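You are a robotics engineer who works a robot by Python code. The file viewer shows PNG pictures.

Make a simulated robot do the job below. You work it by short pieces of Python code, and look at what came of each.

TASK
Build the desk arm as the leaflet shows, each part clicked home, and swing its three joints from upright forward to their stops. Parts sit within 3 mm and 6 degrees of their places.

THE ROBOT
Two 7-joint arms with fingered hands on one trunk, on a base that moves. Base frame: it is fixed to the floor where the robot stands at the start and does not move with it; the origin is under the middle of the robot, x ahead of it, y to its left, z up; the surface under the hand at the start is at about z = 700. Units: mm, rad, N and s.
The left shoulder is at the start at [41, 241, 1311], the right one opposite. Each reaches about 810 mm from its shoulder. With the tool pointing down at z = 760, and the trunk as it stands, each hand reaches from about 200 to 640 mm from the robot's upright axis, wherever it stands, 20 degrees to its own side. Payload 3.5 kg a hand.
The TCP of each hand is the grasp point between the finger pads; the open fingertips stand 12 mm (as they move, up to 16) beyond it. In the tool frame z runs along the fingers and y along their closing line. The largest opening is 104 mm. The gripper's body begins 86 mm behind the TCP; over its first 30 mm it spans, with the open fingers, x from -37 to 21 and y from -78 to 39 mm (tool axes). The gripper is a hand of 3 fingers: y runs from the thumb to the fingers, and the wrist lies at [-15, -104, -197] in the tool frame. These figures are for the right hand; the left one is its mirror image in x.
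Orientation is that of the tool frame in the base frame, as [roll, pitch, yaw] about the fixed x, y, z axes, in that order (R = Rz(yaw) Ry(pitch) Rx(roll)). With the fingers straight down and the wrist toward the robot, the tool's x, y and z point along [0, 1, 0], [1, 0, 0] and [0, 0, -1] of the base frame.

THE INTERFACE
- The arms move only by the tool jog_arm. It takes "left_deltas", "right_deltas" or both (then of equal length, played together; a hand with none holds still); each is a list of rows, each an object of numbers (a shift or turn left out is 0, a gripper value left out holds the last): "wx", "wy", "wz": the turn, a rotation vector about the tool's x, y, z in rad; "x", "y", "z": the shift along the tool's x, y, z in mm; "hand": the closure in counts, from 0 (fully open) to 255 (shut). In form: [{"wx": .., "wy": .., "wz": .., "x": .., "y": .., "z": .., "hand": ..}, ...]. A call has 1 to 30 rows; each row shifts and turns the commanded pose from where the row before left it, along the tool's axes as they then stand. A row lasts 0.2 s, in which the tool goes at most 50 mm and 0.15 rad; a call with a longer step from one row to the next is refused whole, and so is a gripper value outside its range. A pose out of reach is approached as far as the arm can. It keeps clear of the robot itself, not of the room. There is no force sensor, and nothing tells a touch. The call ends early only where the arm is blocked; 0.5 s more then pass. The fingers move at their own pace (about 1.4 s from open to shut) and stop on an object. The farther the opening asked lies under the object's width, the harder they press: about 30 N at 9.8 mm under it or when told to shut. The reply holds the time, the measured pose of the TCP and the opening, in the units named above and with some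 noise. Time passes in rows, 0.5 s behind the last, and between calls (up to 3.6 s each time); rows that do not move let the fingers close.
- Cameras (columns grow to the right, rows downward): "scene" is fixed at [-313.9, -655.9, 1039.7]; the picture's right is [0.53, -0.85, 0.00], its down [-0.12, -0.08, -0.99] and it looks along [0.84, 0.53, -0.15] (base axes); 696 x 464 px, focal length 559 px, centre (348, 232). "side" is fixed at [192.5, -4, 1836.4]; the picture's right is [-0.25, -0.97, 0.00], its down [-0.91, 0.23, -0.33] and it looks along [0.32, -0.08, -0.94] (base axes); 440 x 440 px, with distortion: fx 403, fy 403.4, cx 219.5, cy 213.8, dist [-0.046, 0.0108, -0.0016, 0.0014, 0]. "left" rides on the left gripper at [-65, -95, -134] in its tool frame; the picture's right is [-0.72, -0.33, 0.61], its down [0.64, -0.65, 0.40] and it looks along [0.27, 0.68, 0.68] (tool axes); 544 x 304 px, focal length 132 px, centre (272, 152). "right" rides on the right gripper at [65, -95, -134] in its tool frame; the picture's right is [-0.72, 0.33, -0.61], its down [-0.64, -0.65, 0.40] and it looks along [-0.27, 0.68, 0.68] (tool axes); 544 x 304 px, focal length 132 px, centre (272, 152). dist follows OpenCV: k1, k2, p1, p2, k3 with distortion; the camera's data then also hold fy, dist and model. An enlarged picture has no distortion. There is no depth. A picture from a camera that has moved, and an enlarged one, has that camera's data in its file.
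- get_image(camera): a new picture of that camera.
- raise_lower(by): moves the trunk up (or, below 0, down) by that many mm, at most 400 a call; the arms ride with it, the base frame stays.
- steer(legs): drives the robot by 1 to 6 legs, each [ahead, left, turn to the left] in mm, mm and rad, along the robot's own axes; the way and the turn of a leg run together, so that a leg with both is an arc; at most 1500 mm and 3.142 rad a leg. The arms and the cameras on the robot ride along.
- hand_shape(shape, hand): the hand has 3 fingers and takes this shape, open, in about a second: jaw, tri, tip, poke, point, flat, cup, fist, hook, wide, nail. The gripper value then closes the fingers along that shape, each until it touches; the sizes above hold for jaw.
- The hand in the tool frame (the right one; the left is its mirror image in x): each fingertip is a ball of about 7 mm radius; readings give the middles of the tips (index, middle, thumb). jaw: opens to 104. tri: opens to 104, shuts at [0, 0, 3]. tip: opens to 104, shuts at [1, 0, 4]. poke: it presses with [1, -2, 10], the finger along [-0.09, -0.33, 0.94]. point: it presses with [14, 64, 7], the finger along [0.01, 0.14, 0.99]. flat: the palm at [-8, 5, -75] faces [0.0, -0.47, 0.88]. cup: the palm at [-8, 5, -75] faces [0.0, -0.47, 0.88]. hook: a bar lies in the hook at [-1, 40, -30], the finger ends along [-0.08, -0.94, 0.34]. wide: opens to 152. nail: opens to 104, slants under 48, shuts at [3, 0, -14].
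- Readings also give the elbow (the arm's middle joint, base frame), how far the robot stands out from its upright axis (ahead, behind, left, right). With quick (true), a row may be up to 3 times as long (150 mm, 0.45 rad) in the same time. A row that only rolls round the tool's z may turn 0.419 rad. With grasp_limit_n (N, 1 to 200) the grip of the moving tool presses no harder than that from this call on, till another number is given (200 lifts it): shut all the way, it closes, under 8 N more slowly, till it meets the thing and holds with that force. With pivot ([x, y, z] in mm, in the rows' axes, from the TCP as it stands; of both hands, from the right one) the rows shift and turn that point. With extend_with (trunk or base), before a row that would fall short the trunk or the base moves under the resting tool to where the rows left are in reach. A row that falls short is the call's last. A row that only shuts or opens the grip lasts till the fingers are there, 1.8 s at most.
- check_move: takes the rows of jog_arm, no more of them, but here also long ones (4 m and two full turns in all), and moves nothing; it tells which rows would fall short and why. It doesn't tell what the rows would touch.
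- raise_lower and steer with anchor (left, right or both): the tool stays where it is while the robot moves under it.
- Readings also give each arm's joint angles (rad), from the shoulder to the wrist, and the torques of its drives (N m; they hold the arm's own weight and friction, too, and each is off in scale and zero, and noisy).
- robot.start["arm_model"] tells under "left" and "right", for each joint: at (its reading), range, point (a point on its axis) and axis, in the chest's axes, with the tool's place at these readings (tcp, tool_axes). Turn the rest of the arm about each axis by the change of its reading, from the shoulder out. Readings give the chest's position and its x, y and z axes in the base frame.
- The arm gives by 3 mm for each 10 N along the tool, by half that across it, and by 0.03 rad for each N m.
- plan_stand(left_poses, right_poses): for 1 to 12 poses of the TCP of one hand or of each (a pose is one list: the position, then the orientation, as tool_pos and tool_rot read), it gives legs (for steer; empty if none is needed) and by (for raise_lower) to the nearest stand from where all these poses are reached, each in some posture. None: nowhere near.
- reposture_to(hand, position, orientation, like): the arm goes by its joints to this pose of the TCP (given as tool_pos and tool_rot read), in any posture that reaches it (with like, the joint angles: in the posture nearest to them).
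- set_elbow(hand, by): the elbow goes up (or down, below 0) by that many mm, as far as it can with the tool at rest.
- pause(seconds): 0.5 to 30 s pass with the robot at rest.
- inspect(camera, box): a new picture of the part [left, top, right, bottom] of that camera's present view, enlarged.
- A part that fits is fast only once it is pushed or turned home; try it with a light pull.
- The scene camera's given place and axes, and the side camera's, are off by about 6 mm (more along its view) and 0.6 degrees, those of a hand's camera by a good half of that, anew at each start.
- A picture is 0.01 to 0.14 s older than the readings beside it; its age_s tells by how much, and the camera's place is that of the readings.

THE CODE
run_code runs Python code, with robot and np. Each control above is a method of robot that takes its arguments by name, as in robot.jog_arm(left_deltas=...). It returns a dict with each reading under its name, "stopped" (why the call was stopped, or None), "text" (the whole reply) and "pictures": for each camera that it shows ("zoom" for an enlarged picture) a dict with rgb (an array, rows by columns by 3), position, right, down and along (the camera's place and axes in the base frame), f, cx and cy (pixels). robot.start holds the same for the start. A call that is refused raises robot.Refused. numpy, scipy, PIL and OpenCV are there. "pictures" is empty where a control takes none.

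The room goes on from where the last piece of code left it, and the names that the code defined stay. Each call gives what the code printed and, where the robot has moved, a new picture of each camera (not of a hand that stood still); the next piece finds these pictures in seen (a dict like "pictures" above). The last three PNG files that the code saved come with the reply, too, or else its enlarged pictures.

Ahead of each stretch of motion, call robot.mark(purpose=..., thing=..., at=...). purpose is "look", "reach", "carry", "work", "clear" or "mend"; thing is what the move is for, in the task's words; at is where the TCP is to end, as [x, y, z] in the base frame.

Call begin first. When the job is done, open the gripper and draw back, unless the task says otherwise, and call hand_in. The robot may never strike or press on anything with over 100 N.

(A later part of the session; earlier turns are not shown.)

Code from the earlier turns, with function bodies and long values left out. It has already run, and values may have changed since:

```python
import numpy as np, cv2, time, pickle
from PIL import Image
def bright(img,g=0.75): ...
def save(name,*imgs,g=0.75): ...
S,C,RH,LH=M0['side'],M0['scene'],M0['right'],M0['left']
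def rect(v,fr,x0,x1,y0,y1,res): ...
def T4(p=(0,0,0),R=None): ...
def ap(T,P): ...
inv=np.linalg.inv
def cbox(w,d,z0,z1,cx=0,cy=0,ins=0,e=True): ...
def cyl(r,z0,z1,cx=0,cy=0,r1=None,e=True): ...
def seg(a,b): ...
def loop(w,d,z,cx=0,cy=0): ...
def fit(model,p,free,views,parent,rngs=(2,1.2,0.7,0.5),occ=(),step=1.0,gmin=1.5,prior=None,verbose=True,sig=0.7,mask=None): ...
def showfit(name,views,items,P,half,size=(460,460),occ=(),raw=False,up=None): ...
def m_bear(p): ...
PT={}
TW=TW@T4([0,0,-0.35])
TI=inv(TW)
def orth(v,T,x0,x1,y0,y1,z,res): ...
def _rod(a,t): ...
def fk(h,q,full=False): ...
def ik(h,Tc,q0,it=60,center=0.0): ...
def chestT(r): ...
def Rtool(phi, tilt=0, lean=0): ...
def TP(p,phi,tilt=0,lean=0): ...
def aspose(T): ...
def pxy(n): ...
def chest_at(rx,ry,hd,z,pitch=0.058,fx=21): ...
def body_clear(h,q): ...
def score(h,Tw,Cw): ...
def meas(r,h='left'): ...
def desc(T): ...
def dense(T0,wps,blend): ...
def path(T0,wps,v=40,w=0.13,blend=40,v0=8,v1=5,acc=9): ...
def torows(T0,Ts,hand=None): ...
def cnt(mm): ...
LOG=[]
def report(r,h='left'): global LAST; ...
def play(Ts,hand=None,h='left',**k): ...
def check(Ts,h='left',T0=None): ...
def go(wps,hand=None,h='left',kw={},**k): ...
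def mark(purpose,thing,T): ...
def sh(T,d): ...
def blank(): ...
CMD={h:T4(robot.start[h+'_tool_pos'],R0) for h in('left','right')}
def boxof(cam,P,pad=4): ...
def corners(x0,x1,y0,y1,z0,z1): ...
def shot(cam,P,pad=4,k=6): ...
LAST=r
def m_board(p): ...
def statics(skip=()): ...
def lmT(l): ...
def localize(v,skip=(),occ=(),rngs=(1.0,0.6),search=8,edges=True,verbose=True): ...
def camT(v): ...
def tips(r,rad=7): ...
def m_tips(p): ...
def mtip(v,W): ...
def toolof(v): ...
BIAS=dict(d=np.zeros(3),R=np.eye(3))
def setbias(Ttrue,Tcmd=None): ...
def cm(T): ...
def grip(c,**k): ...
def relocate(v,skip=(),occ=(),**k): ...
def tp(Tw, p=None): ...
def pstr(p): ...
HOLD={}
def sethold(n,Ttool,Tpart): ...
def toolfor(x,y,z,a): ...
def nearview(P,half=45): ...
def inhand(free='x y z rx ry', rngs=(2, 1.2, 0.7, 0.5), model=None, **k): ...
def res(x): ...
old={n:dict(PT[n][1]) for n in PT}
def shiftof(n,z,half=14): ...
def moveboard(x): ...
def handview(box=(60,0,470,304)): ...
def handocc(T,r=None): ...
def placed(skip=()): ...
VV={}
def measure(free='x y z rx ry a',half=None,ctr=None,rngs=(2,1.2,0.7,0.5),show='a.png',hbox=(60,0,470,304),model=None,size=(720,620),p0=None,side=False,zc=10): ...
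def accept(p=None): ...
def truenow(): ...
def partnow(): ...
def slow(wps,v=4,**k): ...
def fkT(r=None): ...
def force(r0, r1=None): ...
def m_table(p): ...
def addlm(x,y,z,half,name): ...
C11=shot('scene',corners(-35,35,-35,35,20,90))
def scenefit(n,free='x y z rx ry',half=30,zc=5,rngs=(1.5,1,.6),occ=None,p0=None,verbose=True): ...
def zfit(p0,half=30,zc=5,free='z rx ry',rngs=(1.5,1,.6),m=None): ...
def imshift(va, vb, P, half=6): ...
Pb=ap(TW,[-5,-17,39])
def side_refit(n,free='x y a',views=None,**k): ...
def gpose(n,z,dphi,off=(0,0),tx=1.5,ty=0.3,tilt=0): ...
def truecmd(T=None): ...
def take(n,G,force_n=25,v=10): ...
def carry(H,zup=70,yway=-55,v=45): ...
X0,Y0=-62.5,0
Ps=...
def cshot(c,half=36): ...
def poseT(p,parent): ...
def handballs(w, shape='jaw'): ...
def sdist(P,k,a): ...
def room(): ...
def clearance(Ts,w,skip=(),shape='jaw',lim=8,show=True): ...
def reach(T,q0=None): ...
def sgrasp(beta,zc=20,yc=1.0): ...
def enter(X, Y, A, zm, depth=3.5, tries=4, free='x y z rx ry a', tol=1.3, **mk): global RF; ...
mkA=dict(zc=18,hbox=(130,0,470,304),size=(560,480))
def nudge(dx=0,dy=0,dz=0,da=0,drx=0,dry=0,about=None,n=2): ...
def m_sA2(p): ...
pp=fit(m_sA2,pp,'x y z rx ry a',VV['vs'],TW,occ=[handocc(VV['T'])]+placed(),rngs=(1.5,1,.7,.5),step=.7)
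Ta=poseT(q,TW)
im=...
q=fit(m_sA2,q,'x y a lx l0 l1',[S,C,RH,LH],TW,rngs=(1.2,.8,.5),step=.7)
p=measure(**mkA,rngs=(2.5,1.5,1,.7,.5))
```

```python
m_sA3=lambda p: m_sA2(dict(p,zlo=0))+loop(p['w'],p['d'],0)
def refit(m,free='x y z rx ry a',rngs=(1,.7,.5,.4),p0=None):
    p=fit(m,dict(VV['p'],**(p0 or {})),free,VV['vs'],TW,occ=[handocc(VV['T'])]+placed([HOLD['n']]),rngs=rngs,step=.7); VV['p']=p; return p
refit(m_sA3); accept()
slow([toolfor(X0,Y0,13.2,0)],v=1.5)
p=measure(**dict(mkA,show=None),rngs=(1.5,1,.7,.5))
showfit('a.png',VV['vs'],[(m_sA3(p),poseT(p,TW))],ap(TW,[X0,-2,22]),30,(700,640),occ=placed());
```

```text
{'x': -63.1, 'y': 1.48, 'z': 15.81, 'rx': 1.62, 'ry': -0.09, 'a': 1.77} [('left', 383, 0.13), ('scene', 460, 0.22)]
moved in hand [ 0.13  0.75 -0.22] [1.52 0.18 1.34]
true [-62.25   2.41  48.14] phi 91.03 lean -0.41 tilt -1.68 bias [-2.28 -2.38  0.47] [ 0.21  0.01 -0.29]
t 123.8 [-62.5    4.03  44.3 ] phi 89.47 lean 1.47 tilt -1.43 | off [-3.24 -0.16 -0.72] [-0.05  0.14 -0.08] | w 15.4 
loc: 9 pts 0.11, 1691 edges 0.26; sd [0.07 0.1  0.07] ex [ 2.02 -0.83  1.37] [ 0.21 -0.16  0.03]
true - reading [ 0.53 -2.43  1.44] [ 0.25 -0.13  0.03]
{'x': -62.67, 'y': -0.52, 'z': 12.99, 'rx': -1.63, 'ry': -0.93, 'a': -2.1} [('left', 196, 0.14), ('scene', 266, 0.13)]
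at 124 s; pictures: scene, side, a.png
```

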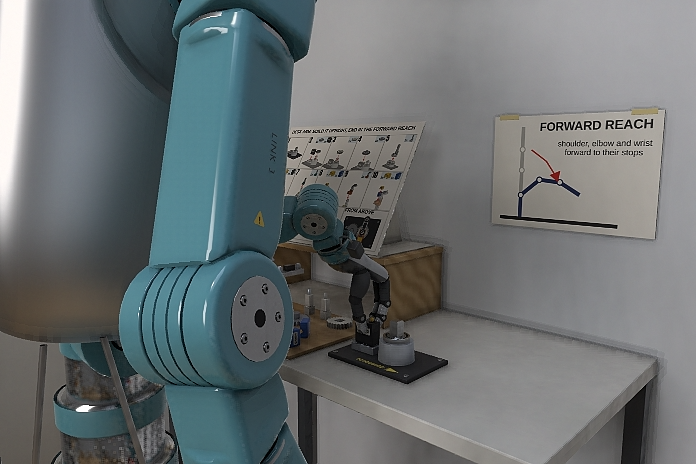

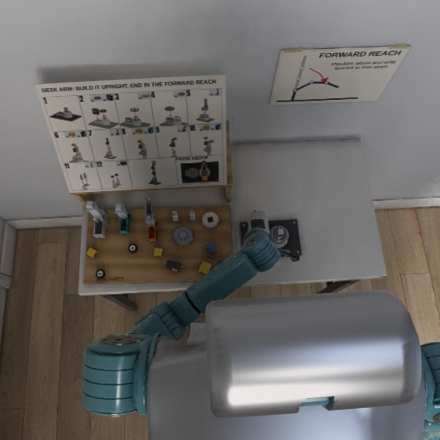

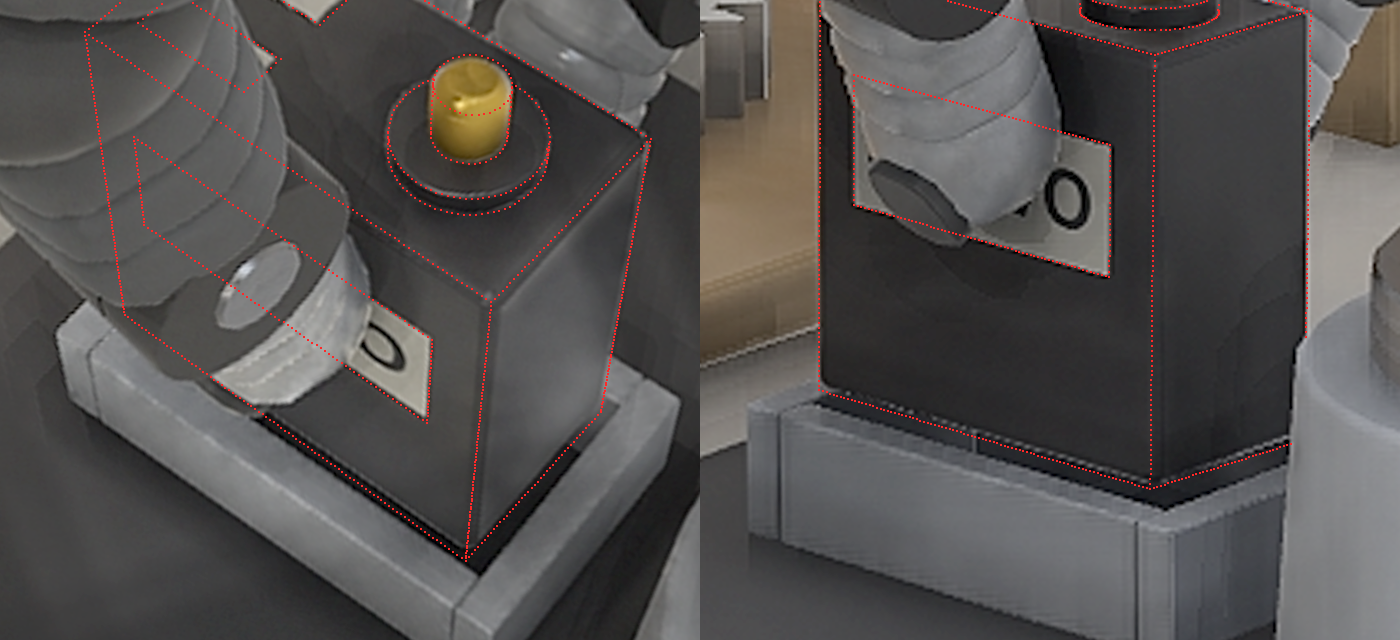

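```python
Rnom=(TI@TP([0,0,0],90))[:3,:3].T   # servo's axes in the tool, as gripped
def nominal(T,p):
    Tp=poseT(p,TW); Tp[:3,:3]=T[:3,:3]@Rnom; return tp(Tp,p)
m_sA4=lambda p: m_sA2(dict(p,zlo=3))+[seg((-18,-9.5,.6),(18,-9.5,.6)),seg((19.5,-8,.6),(19.5,8,.6))]
VV['p']=nominal(VV['T'],VV['p']); print(pstr(VV['p'])); refit(m_sA4,'x y z'); accept()
slow([toolfor(X0,Y0,13.0,0)],v=1.5)
p=measure('x y z',**dict(mkA,show=None),rngs=(1.2,.7,.5),model=m_sA4)
showfit('a.png',VV['vs'],[(m_sA4(p),poseT(p,TW))],ap(TW,[X0,-2,22]),30,(700,640),occ=placed());
```

```text
x -62.67 y -0.52 z 12.99 rx -1.23 ry -1.55 a -0.49
{'x': -62.17, 'y': -0.61, 'z': 12.98} [('left', 306, 0.13), ('scene', 374, 0.16)]
moved in hand [ 0.74 -0.4  -0.47] [-1.21 -1.55 -0.73]
true [-61.97   1.6   45.74] phi 89.49 lean 1.21 tilt -1.56 bias [-2.71 -2.59  0.72] [ 0.2   0.01 -0.05]
t 124.2 [-59.24   4.04  44.3 ] phi 90.13 lean -0.03 tilt -0.11 | off [-0.53 -0.07 -0.77] [ 0.23 -0.1   0.08] | w 15.4 
loc: 9 pts 0.21, 1379 edges 0.25; sd [0.08 0.1  0.06] ex [ 0.53 -0.75  1.22] [ 0.14 -0.05  0.03]
true - reading [-1.75 -2.36  2.39] [ 0.03 -0.1  -0.19]
{'x': -62.03, 'y': 0.44, 'z': 13.5} [('left', 228, 0.14), ('scene', 252, 0.17)]
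at 124 s; pictures: scene, side, a.png
```

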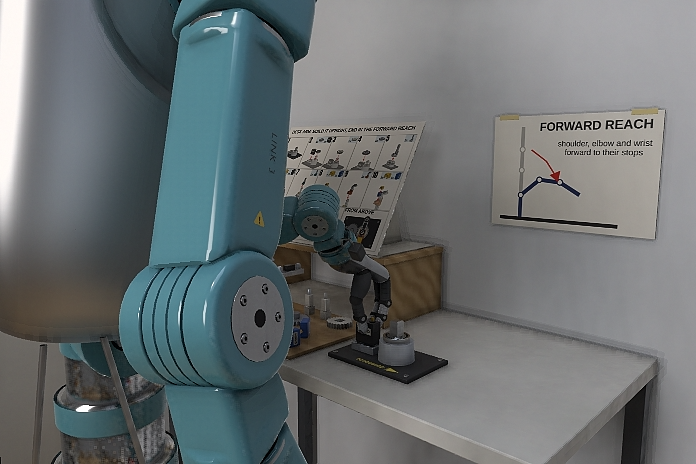

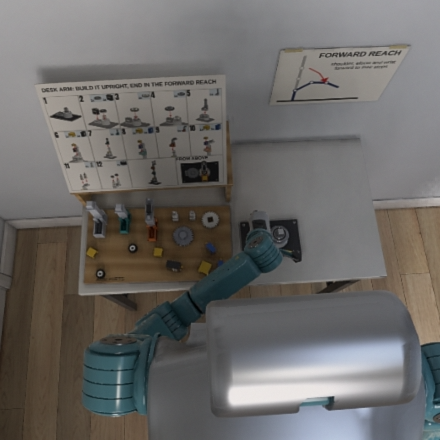

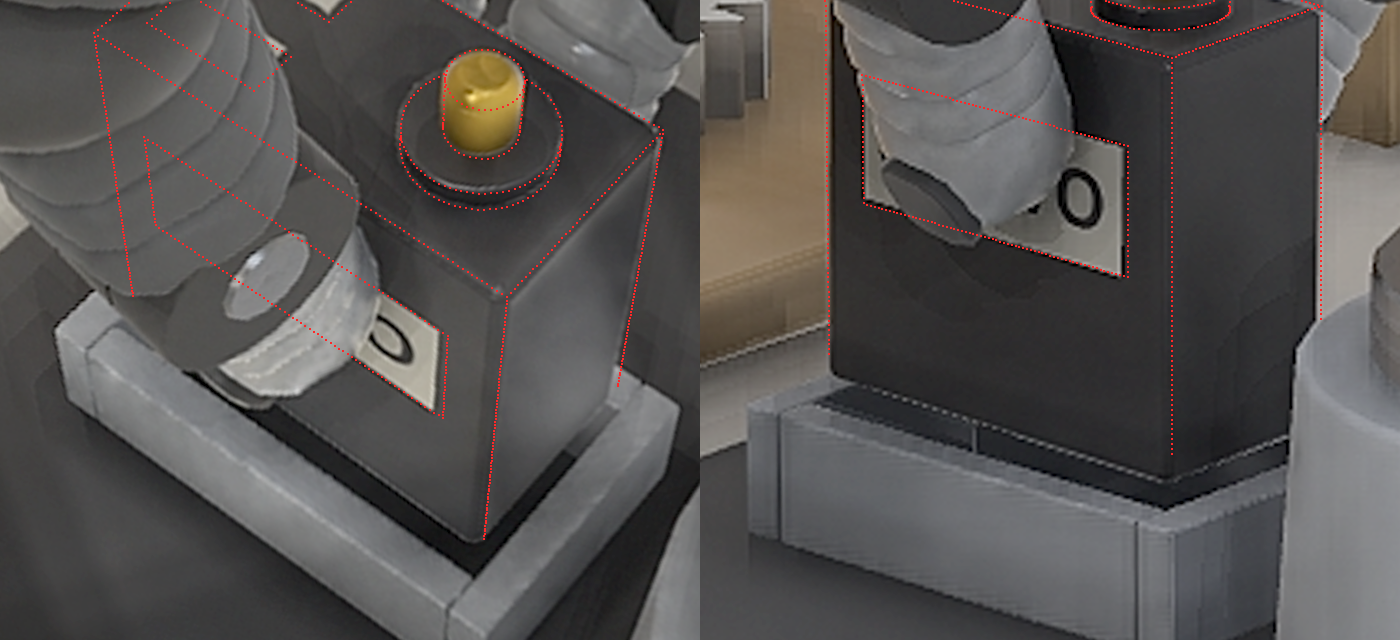

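```python
VV['p']['x']-=0.2
ok=enter(X0,Y0,0,11.8,free='x y z',model=m_sA4,**mkA)
```

```text
moved in hand [-0.28  0.25 -0.41] [ 0. -0.  0.]
true [-60.99   1.67  46.69] phi 89.94 lean -0.06 tilt -0.22 bias [-2.28 -2.43  1.63] [ 0.26 -0.21 -0.11]
t 125.0 [-60.04   3.38  41.7 ] phi 89.96 lean 0.32 tilt 0.06 | off [-1.17 -0.33  1.84] [-0.06 -0.15 -0.15] | w 15.5 
   F [-0.04  1.55 -3.32]
loc: 9 pts 0.18, 1692 edges 0.26; sd [0.07 0.09 0.07] ex [ 0.3  -1.56  1.01] [ 0.16 -0.06  0.07]
true - reading [-0.08 -1.85  1.46] [0.11 0.08 0.  ]
{'x': -60.75, 'y': 0.01, 'z': 10.15} [('left', 199, 0.17), ('scene', 229, 0.28)]
IN
at 125 s; pictures: scene, left, side, a.png
```

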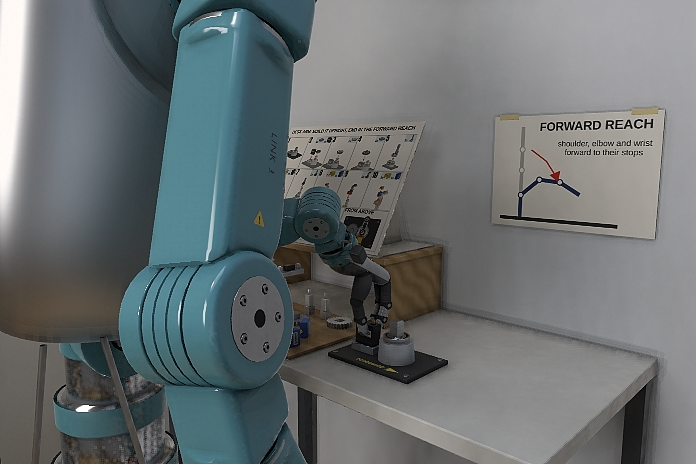

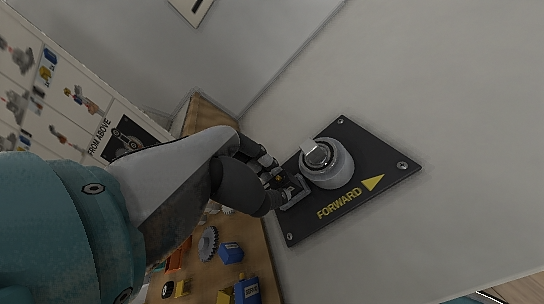

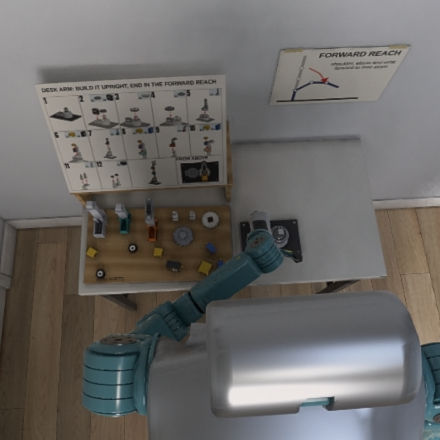

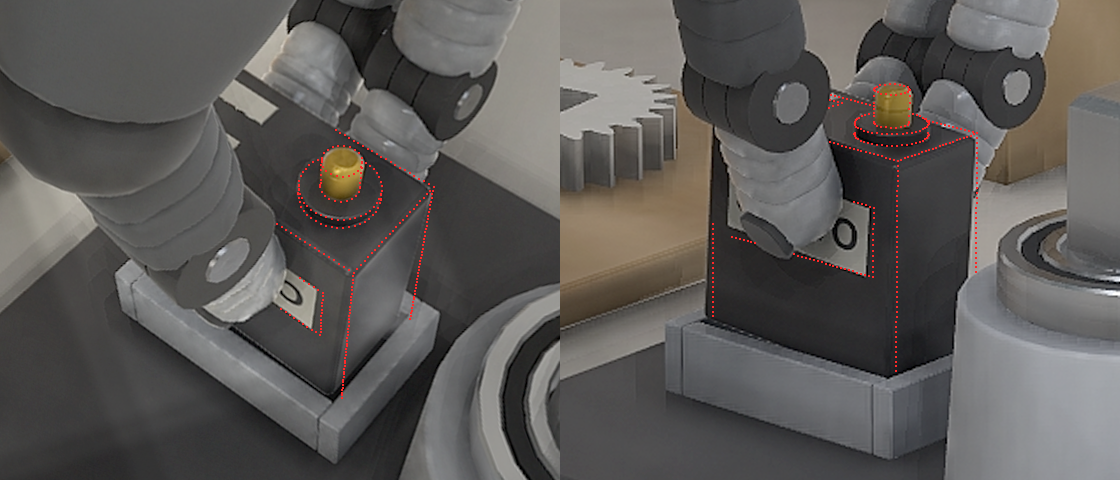

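```python
def toolfor2(x,y,z,a=0,rx=0,ry=0): return poseT(dict(x=x,y=y,z=z,a=a,rx=rx,ry=ry),TW)@inv(HOLD['T'])
def seq(L): return play([cm(T) for T in L])
seq([toolfor2(X0+.3,0,10,ry=2.5),toolfor2(X0+.8,0,11.3,ry=5.5),toolfor2(X0+1.8,0,11.3,ry=5.5),toolfor2(X0+1.8,0,10,ry=5),toolfor2(X0+1.7,0,8.5,ry=4),toolfor2(X0+1.4,0,7,ry=2.5),toolfor2(X0+1,0,5.5,ry=1)])
print(force(RF))
p=measure('x y z ry',**mkA,model=m_sA4,rngs=(3,2,1.2,.7,.5))
```

```text
t 126.8 [-58.41   3.38  37.4 ] phi 90.14 lean 0.49 tilt 1.26 | off [-1.13 -0.32  0.36] [-0.23  0.05  0.04] | w 14.6 
[-1.05  0.36  0.55]
loc: 9 pts 0.18, 1690 edges 0.27; sd [0.07 0.09 0.06] ex [ 0.78 -0.92  1.44] [ 0.1  -0.02  0.09]
true - reading [-0.6  -2.19  0.64] [ 0.1   0.09 -0.07]
{'x': -61.46, 'y': -0.32, 'z': 5.33, 'ry': 1.41} [('left', 221, 0.15), ('scene', 236, 0.18)]
at 127 s; pictures: scene, left, side, a.png
```

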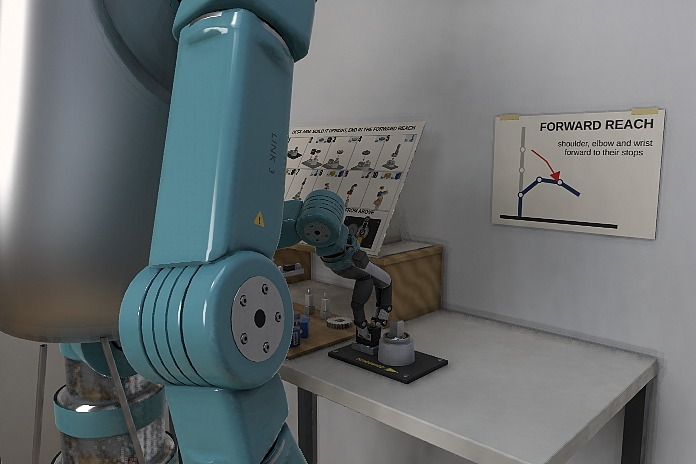

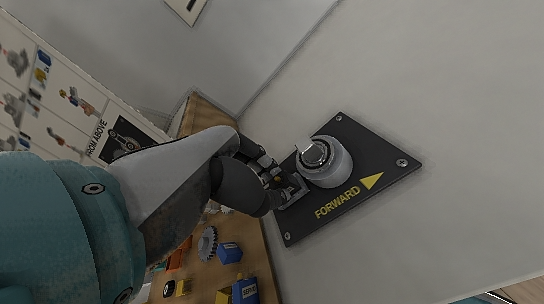

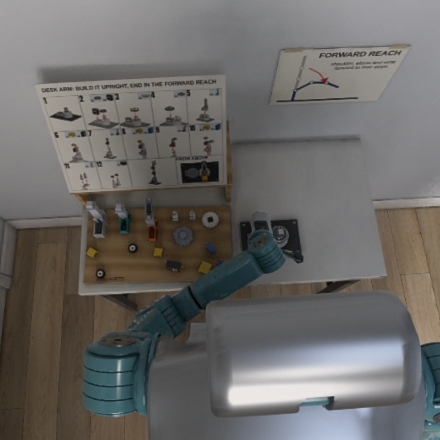

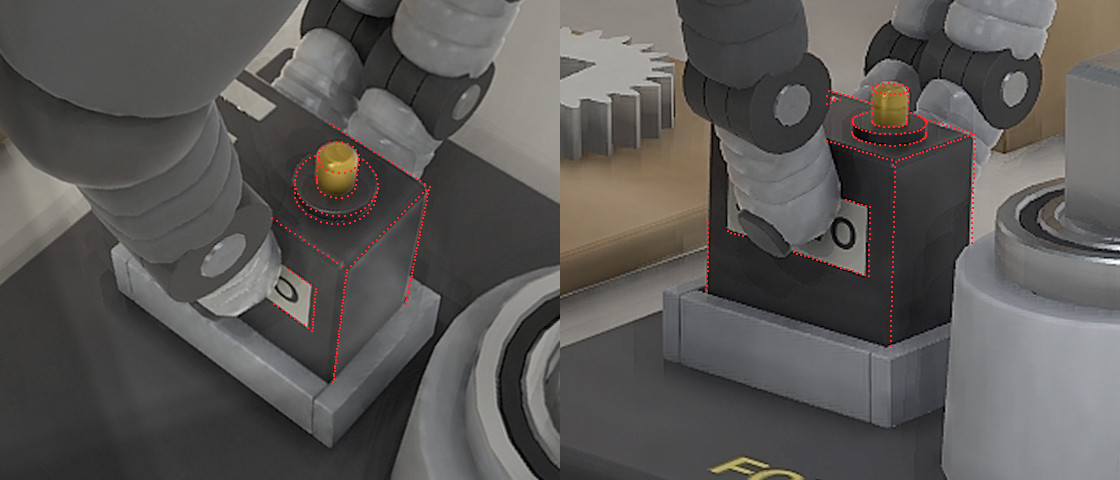

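```python
X1=X0+0.7; r0=LAST
mark('work','press the servo home',toolfor(X1,0,0.3,0))
slow([toolfor(X1,0,-11,0)],v=4); print('F',force(r0)); Cz=cshot([X0,0,28])
q,_=zfit(dict(p,z=0.5,ry=0),zc=20,half=36,free='z',m=m_sA4)
mark('work','try the servo with a light pull',toolfor(X1,0,2,0))
for z in(0,2.5):
    slow([toolfor(X1,0,z,0)],v=5); Cv=cshot([X0,0,28]); print(z,'F',force(r0),imshift(Cz,Cv,Ps,3.5),'knuckle',imshift(Cz,Cv,ap(TW,[-56,-27,40]),6))
save('a.png',np.hstack([v.look(ap(TW,[X0,0,24]),34,(480,480)).img for v in (Cz,Cv)]))
```

```text
t 128.1 [-57.82   3.49  30.1 ] phi 90.13 lean -0.15 tilt 0.06 | off [ 0.34 -0.21  9.54] [ 0.41 -0.15  0.02] | w 15.2 
F [  2.68   2.9  -18.52]
{'z': 0.17} [('scene', 235, 0.17)]
t 129.2 [-59.17   3.13  31.  ] phi 90.25 lean 0.26 tilt 0.23 | off [-1.01 -0.57 -0.56] [0.   0.02 0.14] | w 15.5 
0 F [-1.28 -0.74  0.85] (array([-1.39,  0.32]), 0.96) knuckle (array([-1.47,  0.82]), 0.98)
t 130.0 [-59.71   2.73  33.6 ] phi 90.25 lean 0.26 tilt 0.34 | off [-1.55 -0.98 -0.46] [-0.    0.14  0.14] | w 15.5 
2.5 F [0.17 0.32 0.65] (array([-1.31,  2.81]), 0.96) knuckle (array([-1.43,  3.26]), 0.98)
at 130 s; pictures: scene, left, side, a.png
```

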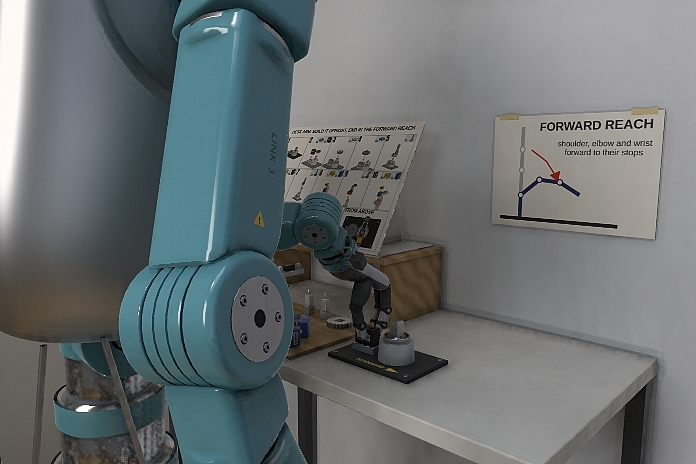

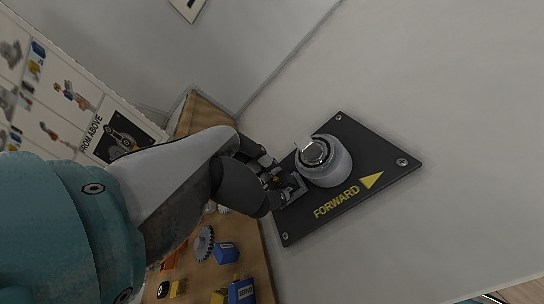

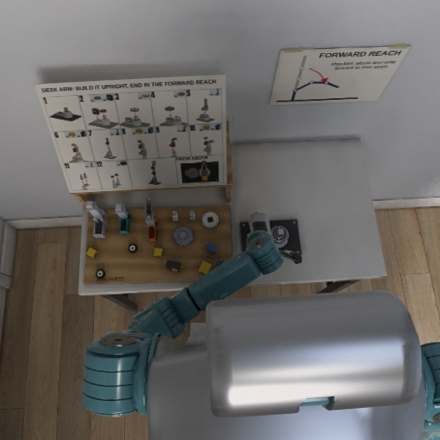

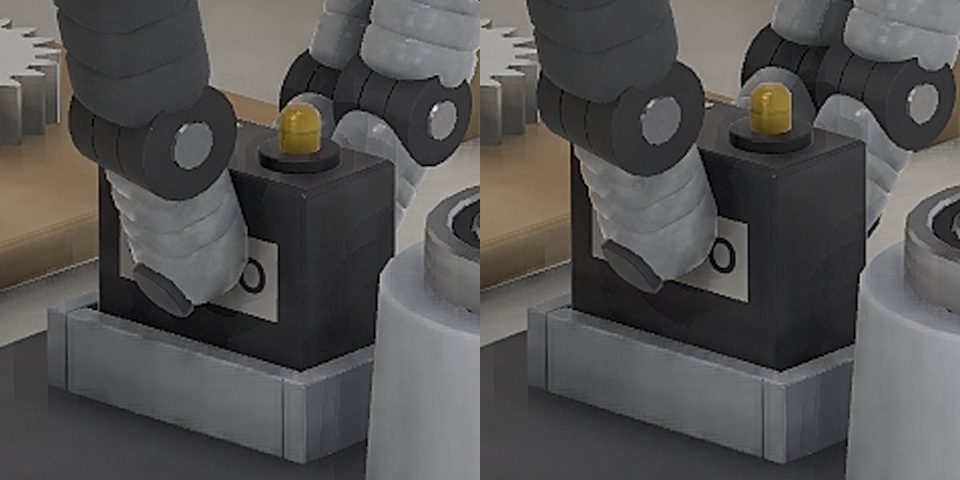

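```python
slow([toolfor(X0+0.3,0,-1.5,0)],v=3); print(force(r0))
P0=TP([-67,0,38.4+14],90); mark('work','press the servo home',P0)
r=grip(cnt(30)); c=CMD['left']
r=go([sh(c,[0,0,16]),cm(P0)],v=8,v0=5,v1=3,acc=4,blend=6)
Cz=cshot([-35,0,32],55); print('bearing vs first rest',imshift(C11,Cz,Pb,5))
v=handview((130,0,470,304)); T=relocate(v,skip=['sA']); setbias(T)
q=fit(m_sA2,dict(PT['sA'][1],x=X0,y=0,z=0.4,a=0,rx=0,ry=0),'x y z a',[v,Cz],TW,occ=[handocc(T)]+placed(),step=.7)
qb=fit(m_bear,PT['bear'][1],'x y z',[v,Cz],TW,occ=[handocc(T)]+placed(['bear']),step=.7)
showfit('a.png',[v,Cz],[(m_sA2(q),poseT(q,TW)),(m_bear(qb),poseT(qb,TW))],ap(TW,[-38,0,30]),52,(720,560),occ=placed(['bear']));
```

```text
t 130.7 [-59.71   2.73  30.1 ] phi 90.25 lean 0.26 tilt 0.23 | off [-1.15 -0.98  0.04] [0.   0.02 0.14] | w 15.5 
[-0.93  0.03 -1.17]
t 132.1 [-59.87   2.49  29.3 ] phi 90.25 lean 0.26 tilt 0.34 | off [-1.31 -1.21 -0.76] [-0.    0.14  0.14] | w 31.6 
t 133.1 [-65.26   2.49  49.4 ] phi 90.19 lean 0.15 tilt 0.34 | off [-0.54  0.06 -1.37] [0.11 0.14 0.08] | w 31.8 
bearing vs first rest (array([-0.15,  0.02]), 0.92)
loc: 9 pts 0.14, 1849 edges 0.29; sd [0.07 0.1  0.06] ex [ 1.6  -0.92  1.04] [ 0.26 -0.02  0.03]
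true - reading [-1.11 -2.09  1.62] [ 0.13 -0.08 -0.07]
true [-66.37   0.4   51.02] phi 90.12 lean 0.02 tilt 0.27 bias [-1.66 -2.04  0.25] [0.24 0.06 0.01]
{'x': -62.8, 'y': -0.4, 'z': 0.05, 'a': -0.7} [('left', 388, 0.11), ('scene', 465, 0.11)]
{'x': -0.07, 'y': -0.02, 'z': 32.66} [('left', 587, 0.12), ('scene', 580, 0.17)]
at 133 s; pictures: scene, left, side, a.png
```

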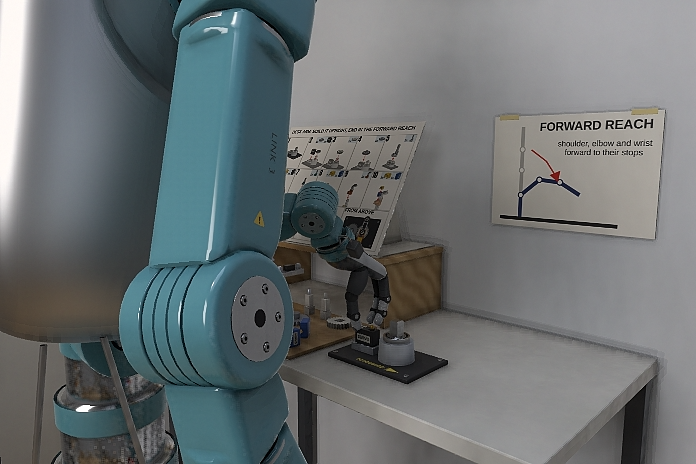

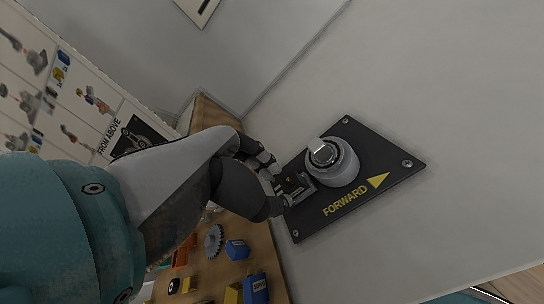

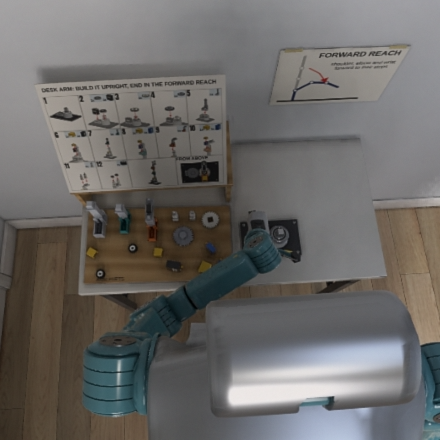

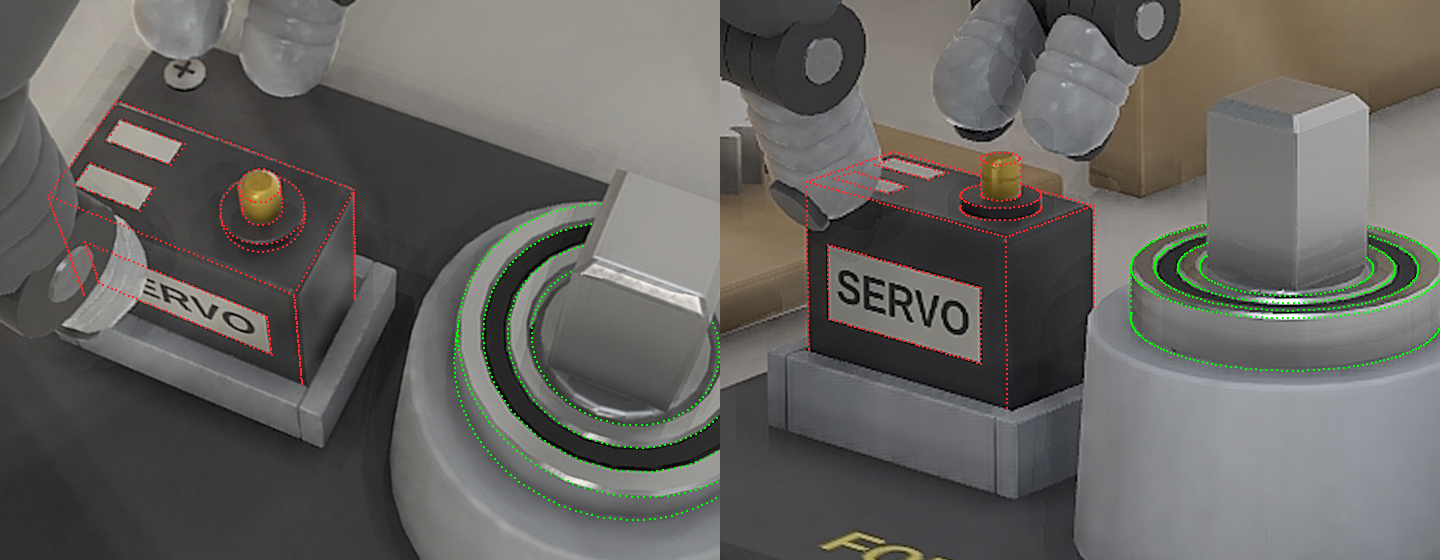

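```python
PT['sA'][1].update(x=q['x'],y=q['y'],z=0.1,a=q['a'],rx=0,ry=0,placed=True)
P0=TP([-68,-0.8,38.1+14],90)
r=play([cm(P0)],hand={0:cnt(2)}); r=grip(cnt(2)); r0=LAST; print(r['left_fingertips'])
Cz=cshot([X0,0,28]); Pl=ap(TW,[-56,-10,23]); Pl2=ap(TW,[-71,-10,23]); IM=[Cz]
for dz,dx,dy in((-13,-1,-.5),(-21,-2,-1),(-28,-3,-1.5)):
    r=slow([sh(P0,[dx,dy,dz])],v=5); F=force(r0); Cv=cshot([X0,0,28]); IM.append(Cv); print(dz,'F',F,imshift(Cz,Cv,Pl,5),imshift(Cz,Cv,Pl2,5),r['left_fingertips'])
    if r['stopped'] or F[2]<-38 or abs(F[:2]).max()>0.4*abs(F[2])+2: break
save('a.png',np.hstack([v.look(ap(TW,[X0,0,36]),34,(380,440)).img for v in IM]))
```

```text
t 133.8 [-67.63   1.02  51.  ] phi 90.19 lean 0.26 tilt 0.23 | off [-1.28 -0.21 -0.85] [-0.02  0.29  0.2 ] | w 22.2 
t 134.6 [-67.75   1.1   50.8 ] phi 90.25 lean 0.26 tilt 0.34 | off [-1.4  -0.13 -1.05] [-0.02  0.4   0.26] | w 5.4 
[[-6.0, 8.3, 4.2], [11.5, 8.3, 4.2], [-0.1, -10.9, 2.8]]
t 135.9 [-65.64   1.81  48.9 ] phi 89.96 lean -0.09 tilt -0.46 | off [ 1.7   1.07 10.05] [ 0.33 -0.4  -0.03] | w 3.2 
-13 F [ -1.81   1.45 -17.61] (array([ 0.12, -0.05]), 0.97) (array([ 0.15, -0.06]), 0.97) [[-6.4, 5.5, 2.5], [11.2, 5.8, 2.4], [0.8, -5.4, 2.1]]
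t 137.0 [-65.62   2.22  48.5 ] phi 89.91 lean -0.49 tilt -1.03 | off [ 2.73  1.98 17.65] [ 0.74 -0.97 -0.08] | w 4.0 
-21 F [ -1.71   1.42 -31.59] (array([ 0.17, -0.06]), 0.98) (array([ 0.2 , -0.06]), 0.98) [[-6.4, 4.4, 3.0], [11.1, 5.1, 2.3], [0.7, -6.3, 2.0]]
t 138.1 [-65.67   0.89  49.3 ] phi 89.80 lean -0.55 tilt -1.32 | off [ 3.67  1.15 25.45] [ 0.79 -1.26 -0.19] | w 1.6 
-28 F [ -0.35   4.12 -44.26] (array([ 0.21, -0.06]), 0.99) (array([ 0.23, -0.06]), 0.98) [[-6.2, 3.9, 2.7], [11.1, 5.1, 2.3], [0.7, -5.6, 2.6]]
at 138 s; pictures: scene, left, side, a.png
```

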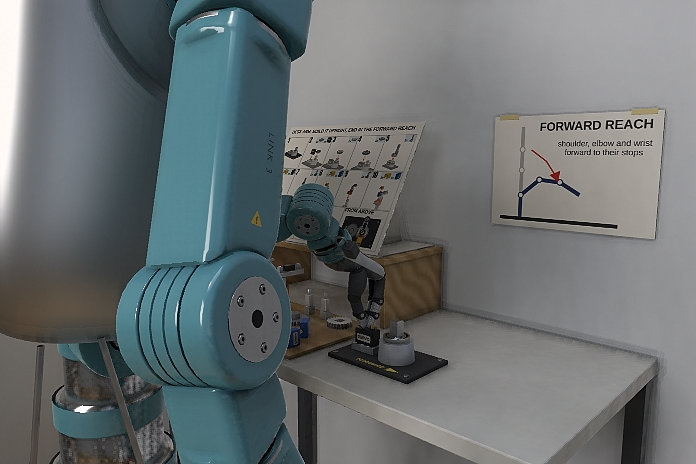

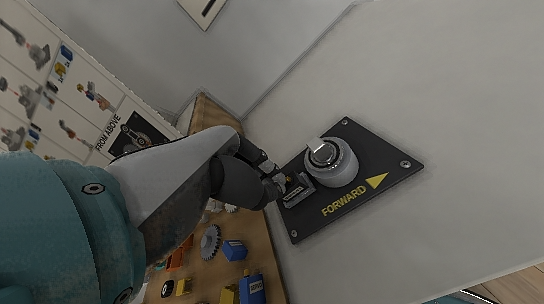

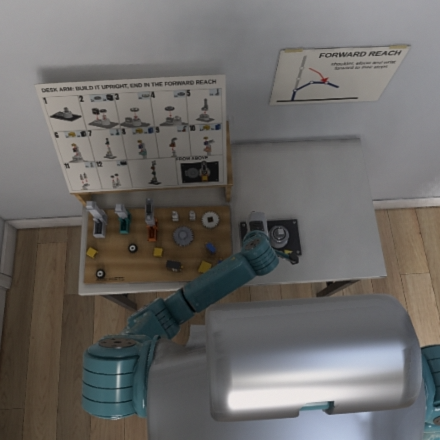

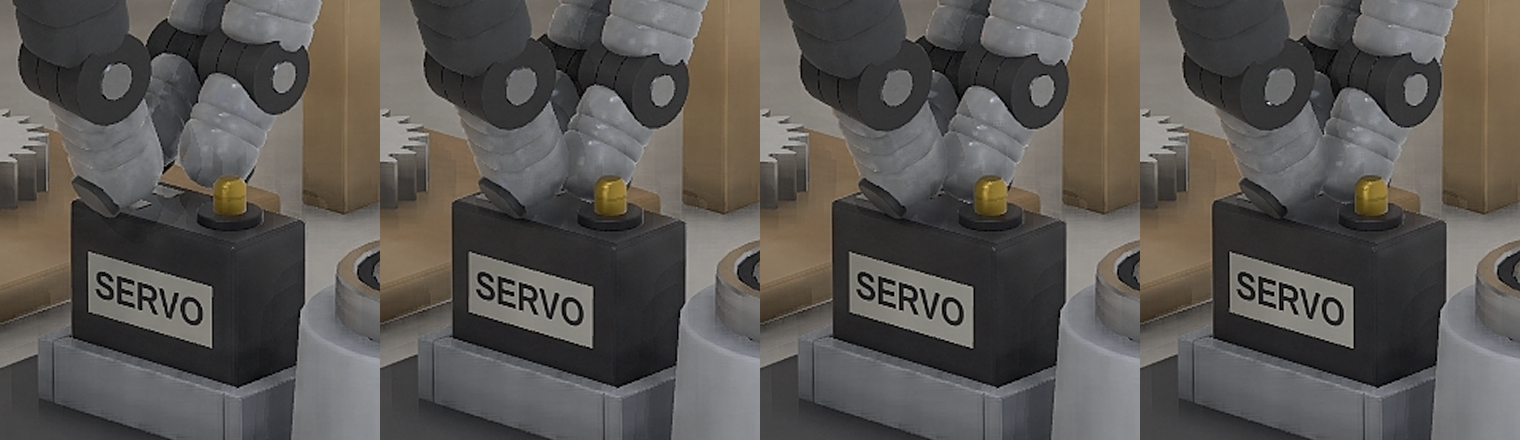

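```python
mark('work','try the servo with a light pull',sh(P0,[0,0,-20]))
r=slow([sh(P0,[0,0,-5.5])],v=6); Ca_=cshot([X0,0,28]); print('F',force(r0),imshift(Cz,Ca_,Pl,5),imshift(Cz,Ca_,Ps,3.5))
r=slow([sh(P0,[0,-3.5,-5.5])],v=3); Cb_=cshot([X0,0,28]); print('F',force(r0),imshift(Cz,Cb_,Pl,5),imshift(Cz,Cb_,Ps,3.5))
save('a.png',np.hstack([v.look(ap(TW,[X0,0,36]),34,(380,440)).img for v in (Ca_,Cb_)]))
```

```text
t 138.6 [-63.61   4.53  48.7 ] phi 89.80 lean -0.66 tilt -1.32 | off [2.73 3.3  2.35] [ 0.91 -1.26 -0.19] | w 2.0 STOP stopped in row 1 (left hand): the arm was blocked; the commanded pose is now the measured one
F [-1.2  -0.31 -4.17] (array([ 0.04, -0.04]), 0.99) (array([-0.1 , -0.13]), 0.87)
t 139.5 [-66.74   0.07  50.1 ] phi 89.98 lean -0.84 tilt -1.38 | off [-0.39  2.34  3.75] [ 1.08 -1.31 -0.02] | w 3.1 
F [-1.57 -2.25 -3.44] (array([-0.09, -0.06]), 0.97) (array([-0.19, -0.14]), 0.88)
at 140 s; pictures: scene, side, a.png
```

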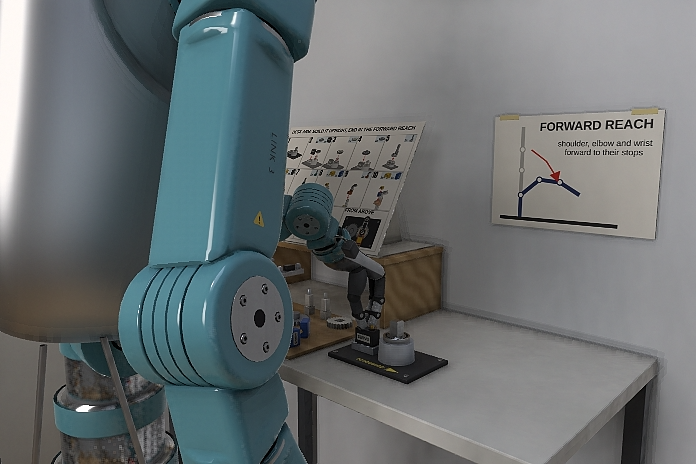

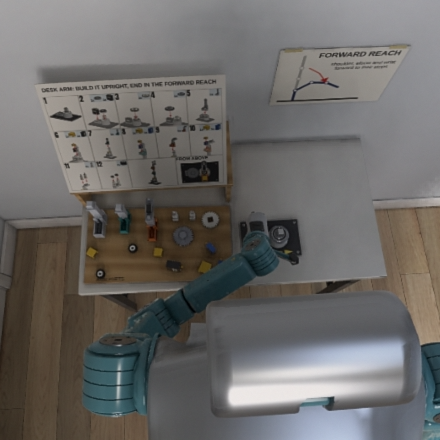

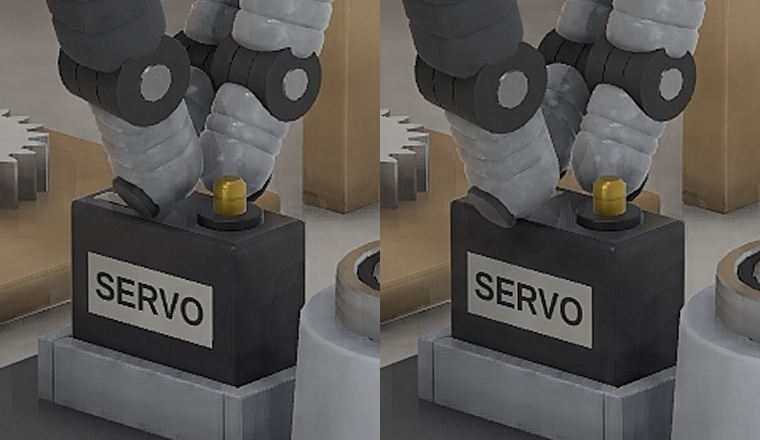

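```python
src=open('lib5.py').read().replace("        if r['stopped']: break\n","        if r['stopped']:\n            CMD[h]=meas(r,h); break\n"); open('lib5.py','w').write(src)
_keep=(LOG,); exec(src); LOG=_keep[0]
CMD['left']=sh(meas(LOG[-2][1]),[0,-3.5,0])
BIAS['d']=TW[:3,:3]@np.array([-1.0,-2.0,1.0]); BIAS['R']=np.eye(3)
G=TP([-62.8,-0.4,31],90)@T4([-1.5,0.3,0]); mark('work','try the servo with a light pull',G)
r=go([sh(CMD['left'],[0,0,4]),cm(sh(G,[-2,0,24]))],hand={0:cnt(32)},v=3,v0=3,v1=2,acc=3,blend=2)
v=handview((130,0,470,304)); T=relocate(v); setbias(T)
r=go([cm(sh(G,[0,0,17])),cm(G)],v=7,v0=4,v1=2,acc=3,blend=4)
r=grip(255,grasp_limit_n=12); r0=LAST; Cz2=cshot([X0,0,28]); print(imshift(Cz,Cz2,Ps,3.5))
for z in(2,4):
    slow([sh(G,[0,0,z])],v=3); Cv=cshot([X0,0,28]); s=imshift(Cz2,Cv,Ps,3.5); print(z,'F',force(r0),s,'knuckle',imshift(Cz2,Cv,ap(TW,[-56,-27,40]),6))
    if s is None or s[0][1]>0.7: break
save('a.png',np.hstack([v.look(ap(TW,[X0,0,24]),34,(420,420)).img for v in (Cz2,Cv)]))
```

```text
t 140.6 [-64.    1.2  54.2] phi 89.90 lean 0.32 tilt 0.00 | off [-1.7 -0.7  0.2] [-0.32  0.   -0.1 ] | w 33.0 
loc: 9 pts 0.14, 1972 edges 0.27; sd [0.07 0.09 0.07] ex [ 0.62 -0.9   2.36] [ 0.19  0.01 -0.03]
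true - reading [-1.11 -2.5  -0.22] [ 0.16 -0.11 -0.03]
true [-65.11  -1.29  53.98] phi 89.87 lean 0.16 tilt -0.11 bias [-2.81 -3.19 -0.02] [-0.16 -0.11 -0.13]
t 141.9 [-61.16   2.86  28.5 ] phi 89.96 lean -0.03 tilt 0.23 | off [-2.67 -0.23 -2.52] [-0.12  0.11 -0.16] | w 33.0 
t 143.4 [-61.1    3.08  28.3 ] phi 89.96 lean -0.03 tilt 0.23 | off [-2.61 -0.02 -2.72] [-0.12  0.11 -0.16] | w 15.1 
(array([-1.46, -1.34]), 0.8)
t 143.9 [-60.65   2.86  29.5 ] phi 89.96 lean 0.03 tilt 0.23 | off [-2.16 -0.24 -3.52] [-0.19  0.11 -0.16] | w 14.9 
2 F [1.04 1.29 0.77] (array([-0.63,  1.31]), 0.97) knuckle (array([-0.29,  1.2 ]), 0.99)
at 144 s; pictures: scene, left, side, a.png
```

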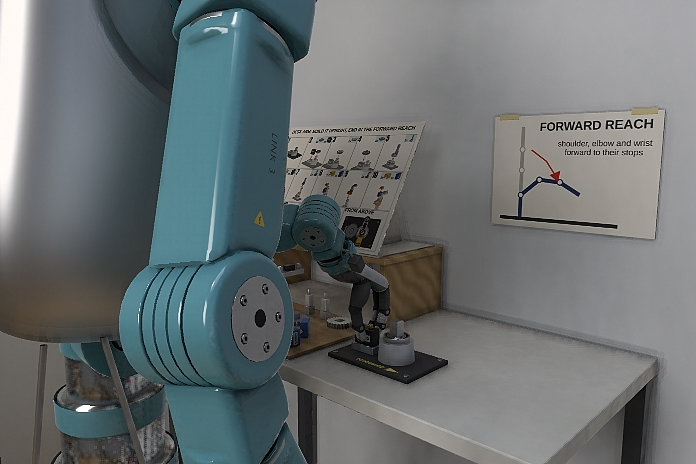

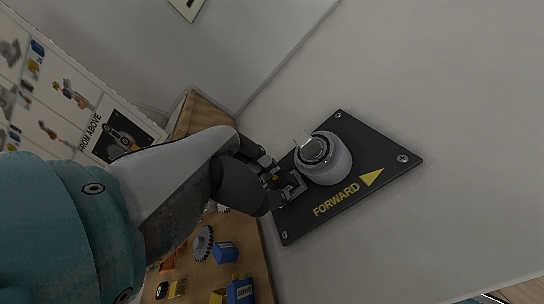

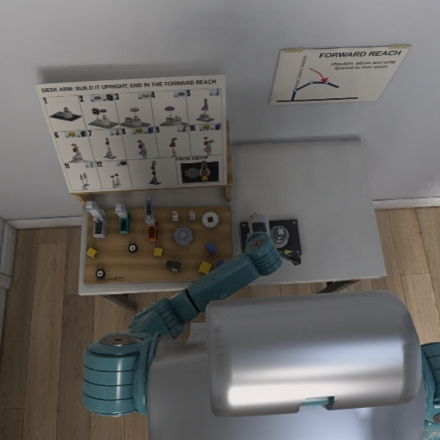

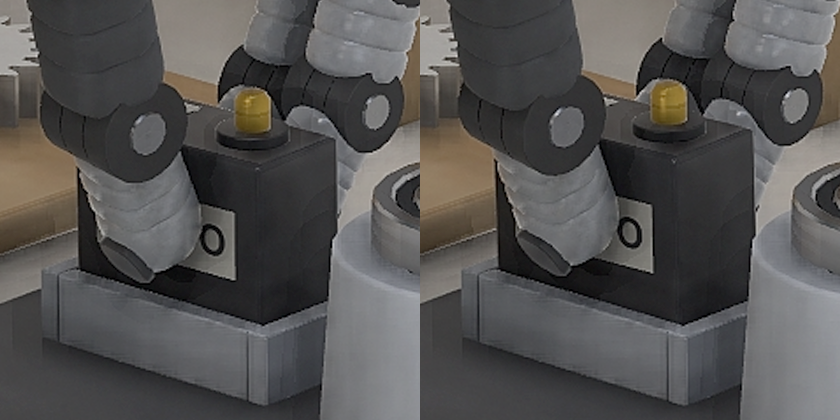

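```python
mark('work','press the servo home',G)
slow([sh(G,[1.2,1.2,-4])],v=3); Cg=cshot([X0,0,28]); print('held',force(r0),imshift(Cz,Cg,ap(TW,[-51,-10,22]),3.5),imshift(Cz,Cg,ap(TW,[-52.5,0,40]),5))
r=grip(cnt(32)); Ch=cshot([X0,0,28]); print('let go',imshift(Cz,Ch,ap(TW,[-51,-10,22]),3.5),imshift(Cz,Ch,ap(TW,[-52.5,0,40]),5))
save('a.png',np.hstack([v.look(ap(TW,[X0,0,24]),30,(480,480)).img for v in (Cz,Cg,Ch)]))
```

```text
t 144.7 [-57.51   2.94  27.7 ] phi 89.96 lean -0.03 tilt 0.23 | off [-0.22 -1.35  0.68] [-0.12  0.11 -0.16] | w 15.4 
held [ 3.94  4.3  -6.34] (array([ 1.23, -0.16]), 0.94) (array([-1.37, -0.21]), 0.85)
t 145.9 [-57.57   2.73  26.1 ] phi 89.96 lean 0.03 tilt 0.23 | off [-0.28 -1.57 -0.92] [-0.19  0.11 -0.16] | w 29.7 
let go (array([ 1.26, -0.05]), 0.97) (array([ 1.05, -0.03]), 0.92)
at 146 s; pictures: scene, left, side, a.png
```

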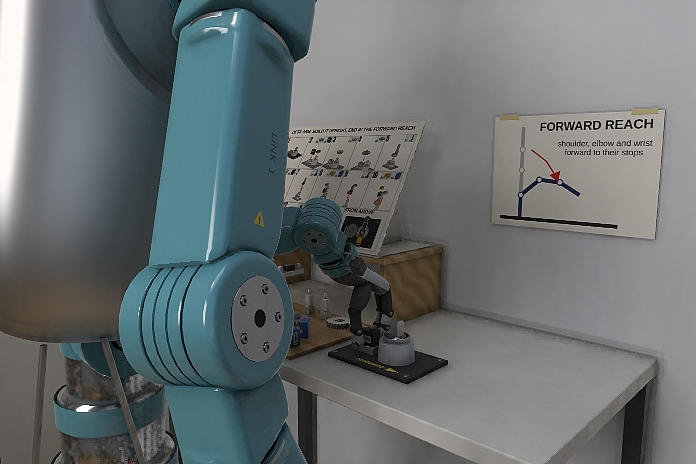

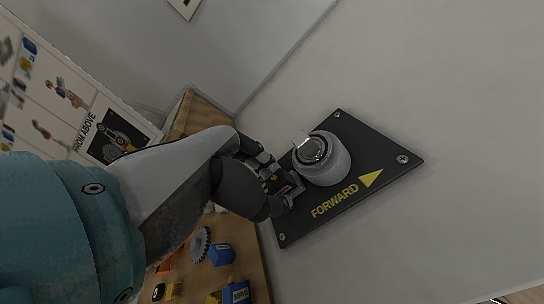

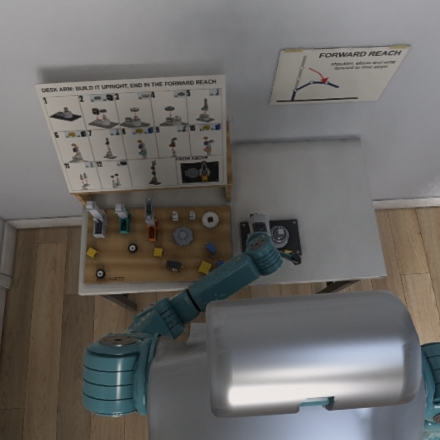

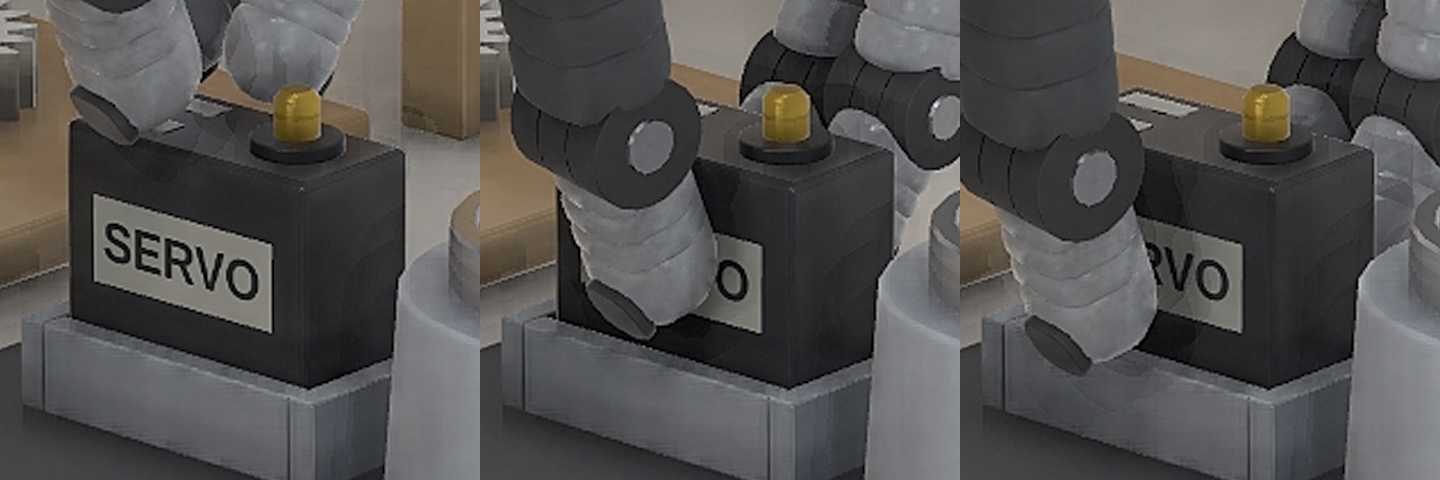

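```python
r0=LAST; mark('work','try the servo with a light push',sh(CMD['left'],[0,-8,0]))
c=CMD['left']; r=play([sh(c,[-1,-3,2]),sh(c,[-1.2,-6,4]),sh(c,[-1.2,-7.5,4])]); Ci=cshot([X0,0,28]); print('F',force(r0),imshift(Ch,Ci,ap(TW,[-51,-10,22]),3.5),imshift(Ch,Ci,ap(TW,[-52.5,0,40]),5),r['left_fingertips'])
save('a.png',np.hstack([v.look(ap(TW,[X0,0,24]),30,(480,480)).img for v in (Ch,Ci)]))
```

```text
t 146.8 [-61.11  -5.98  28.9 ] phi 89.96 lean -0.03 tilt 0.23 | off [-2.62 -2.78 -2.12] [-0.12  0.11 -0.16] | w 29.7 
F [-0.43 -1.06 -0.18] (array([-0.63, -0.15]), 0.94) (array([-0.77, -0.24]), 0.93) [[-5.4, 22.9, 4.4], [11.8, 22.2, 4.2], [-0.6, -24.3, 3.6]]
at 147 s; pictures: scene, left, side, a.png
```

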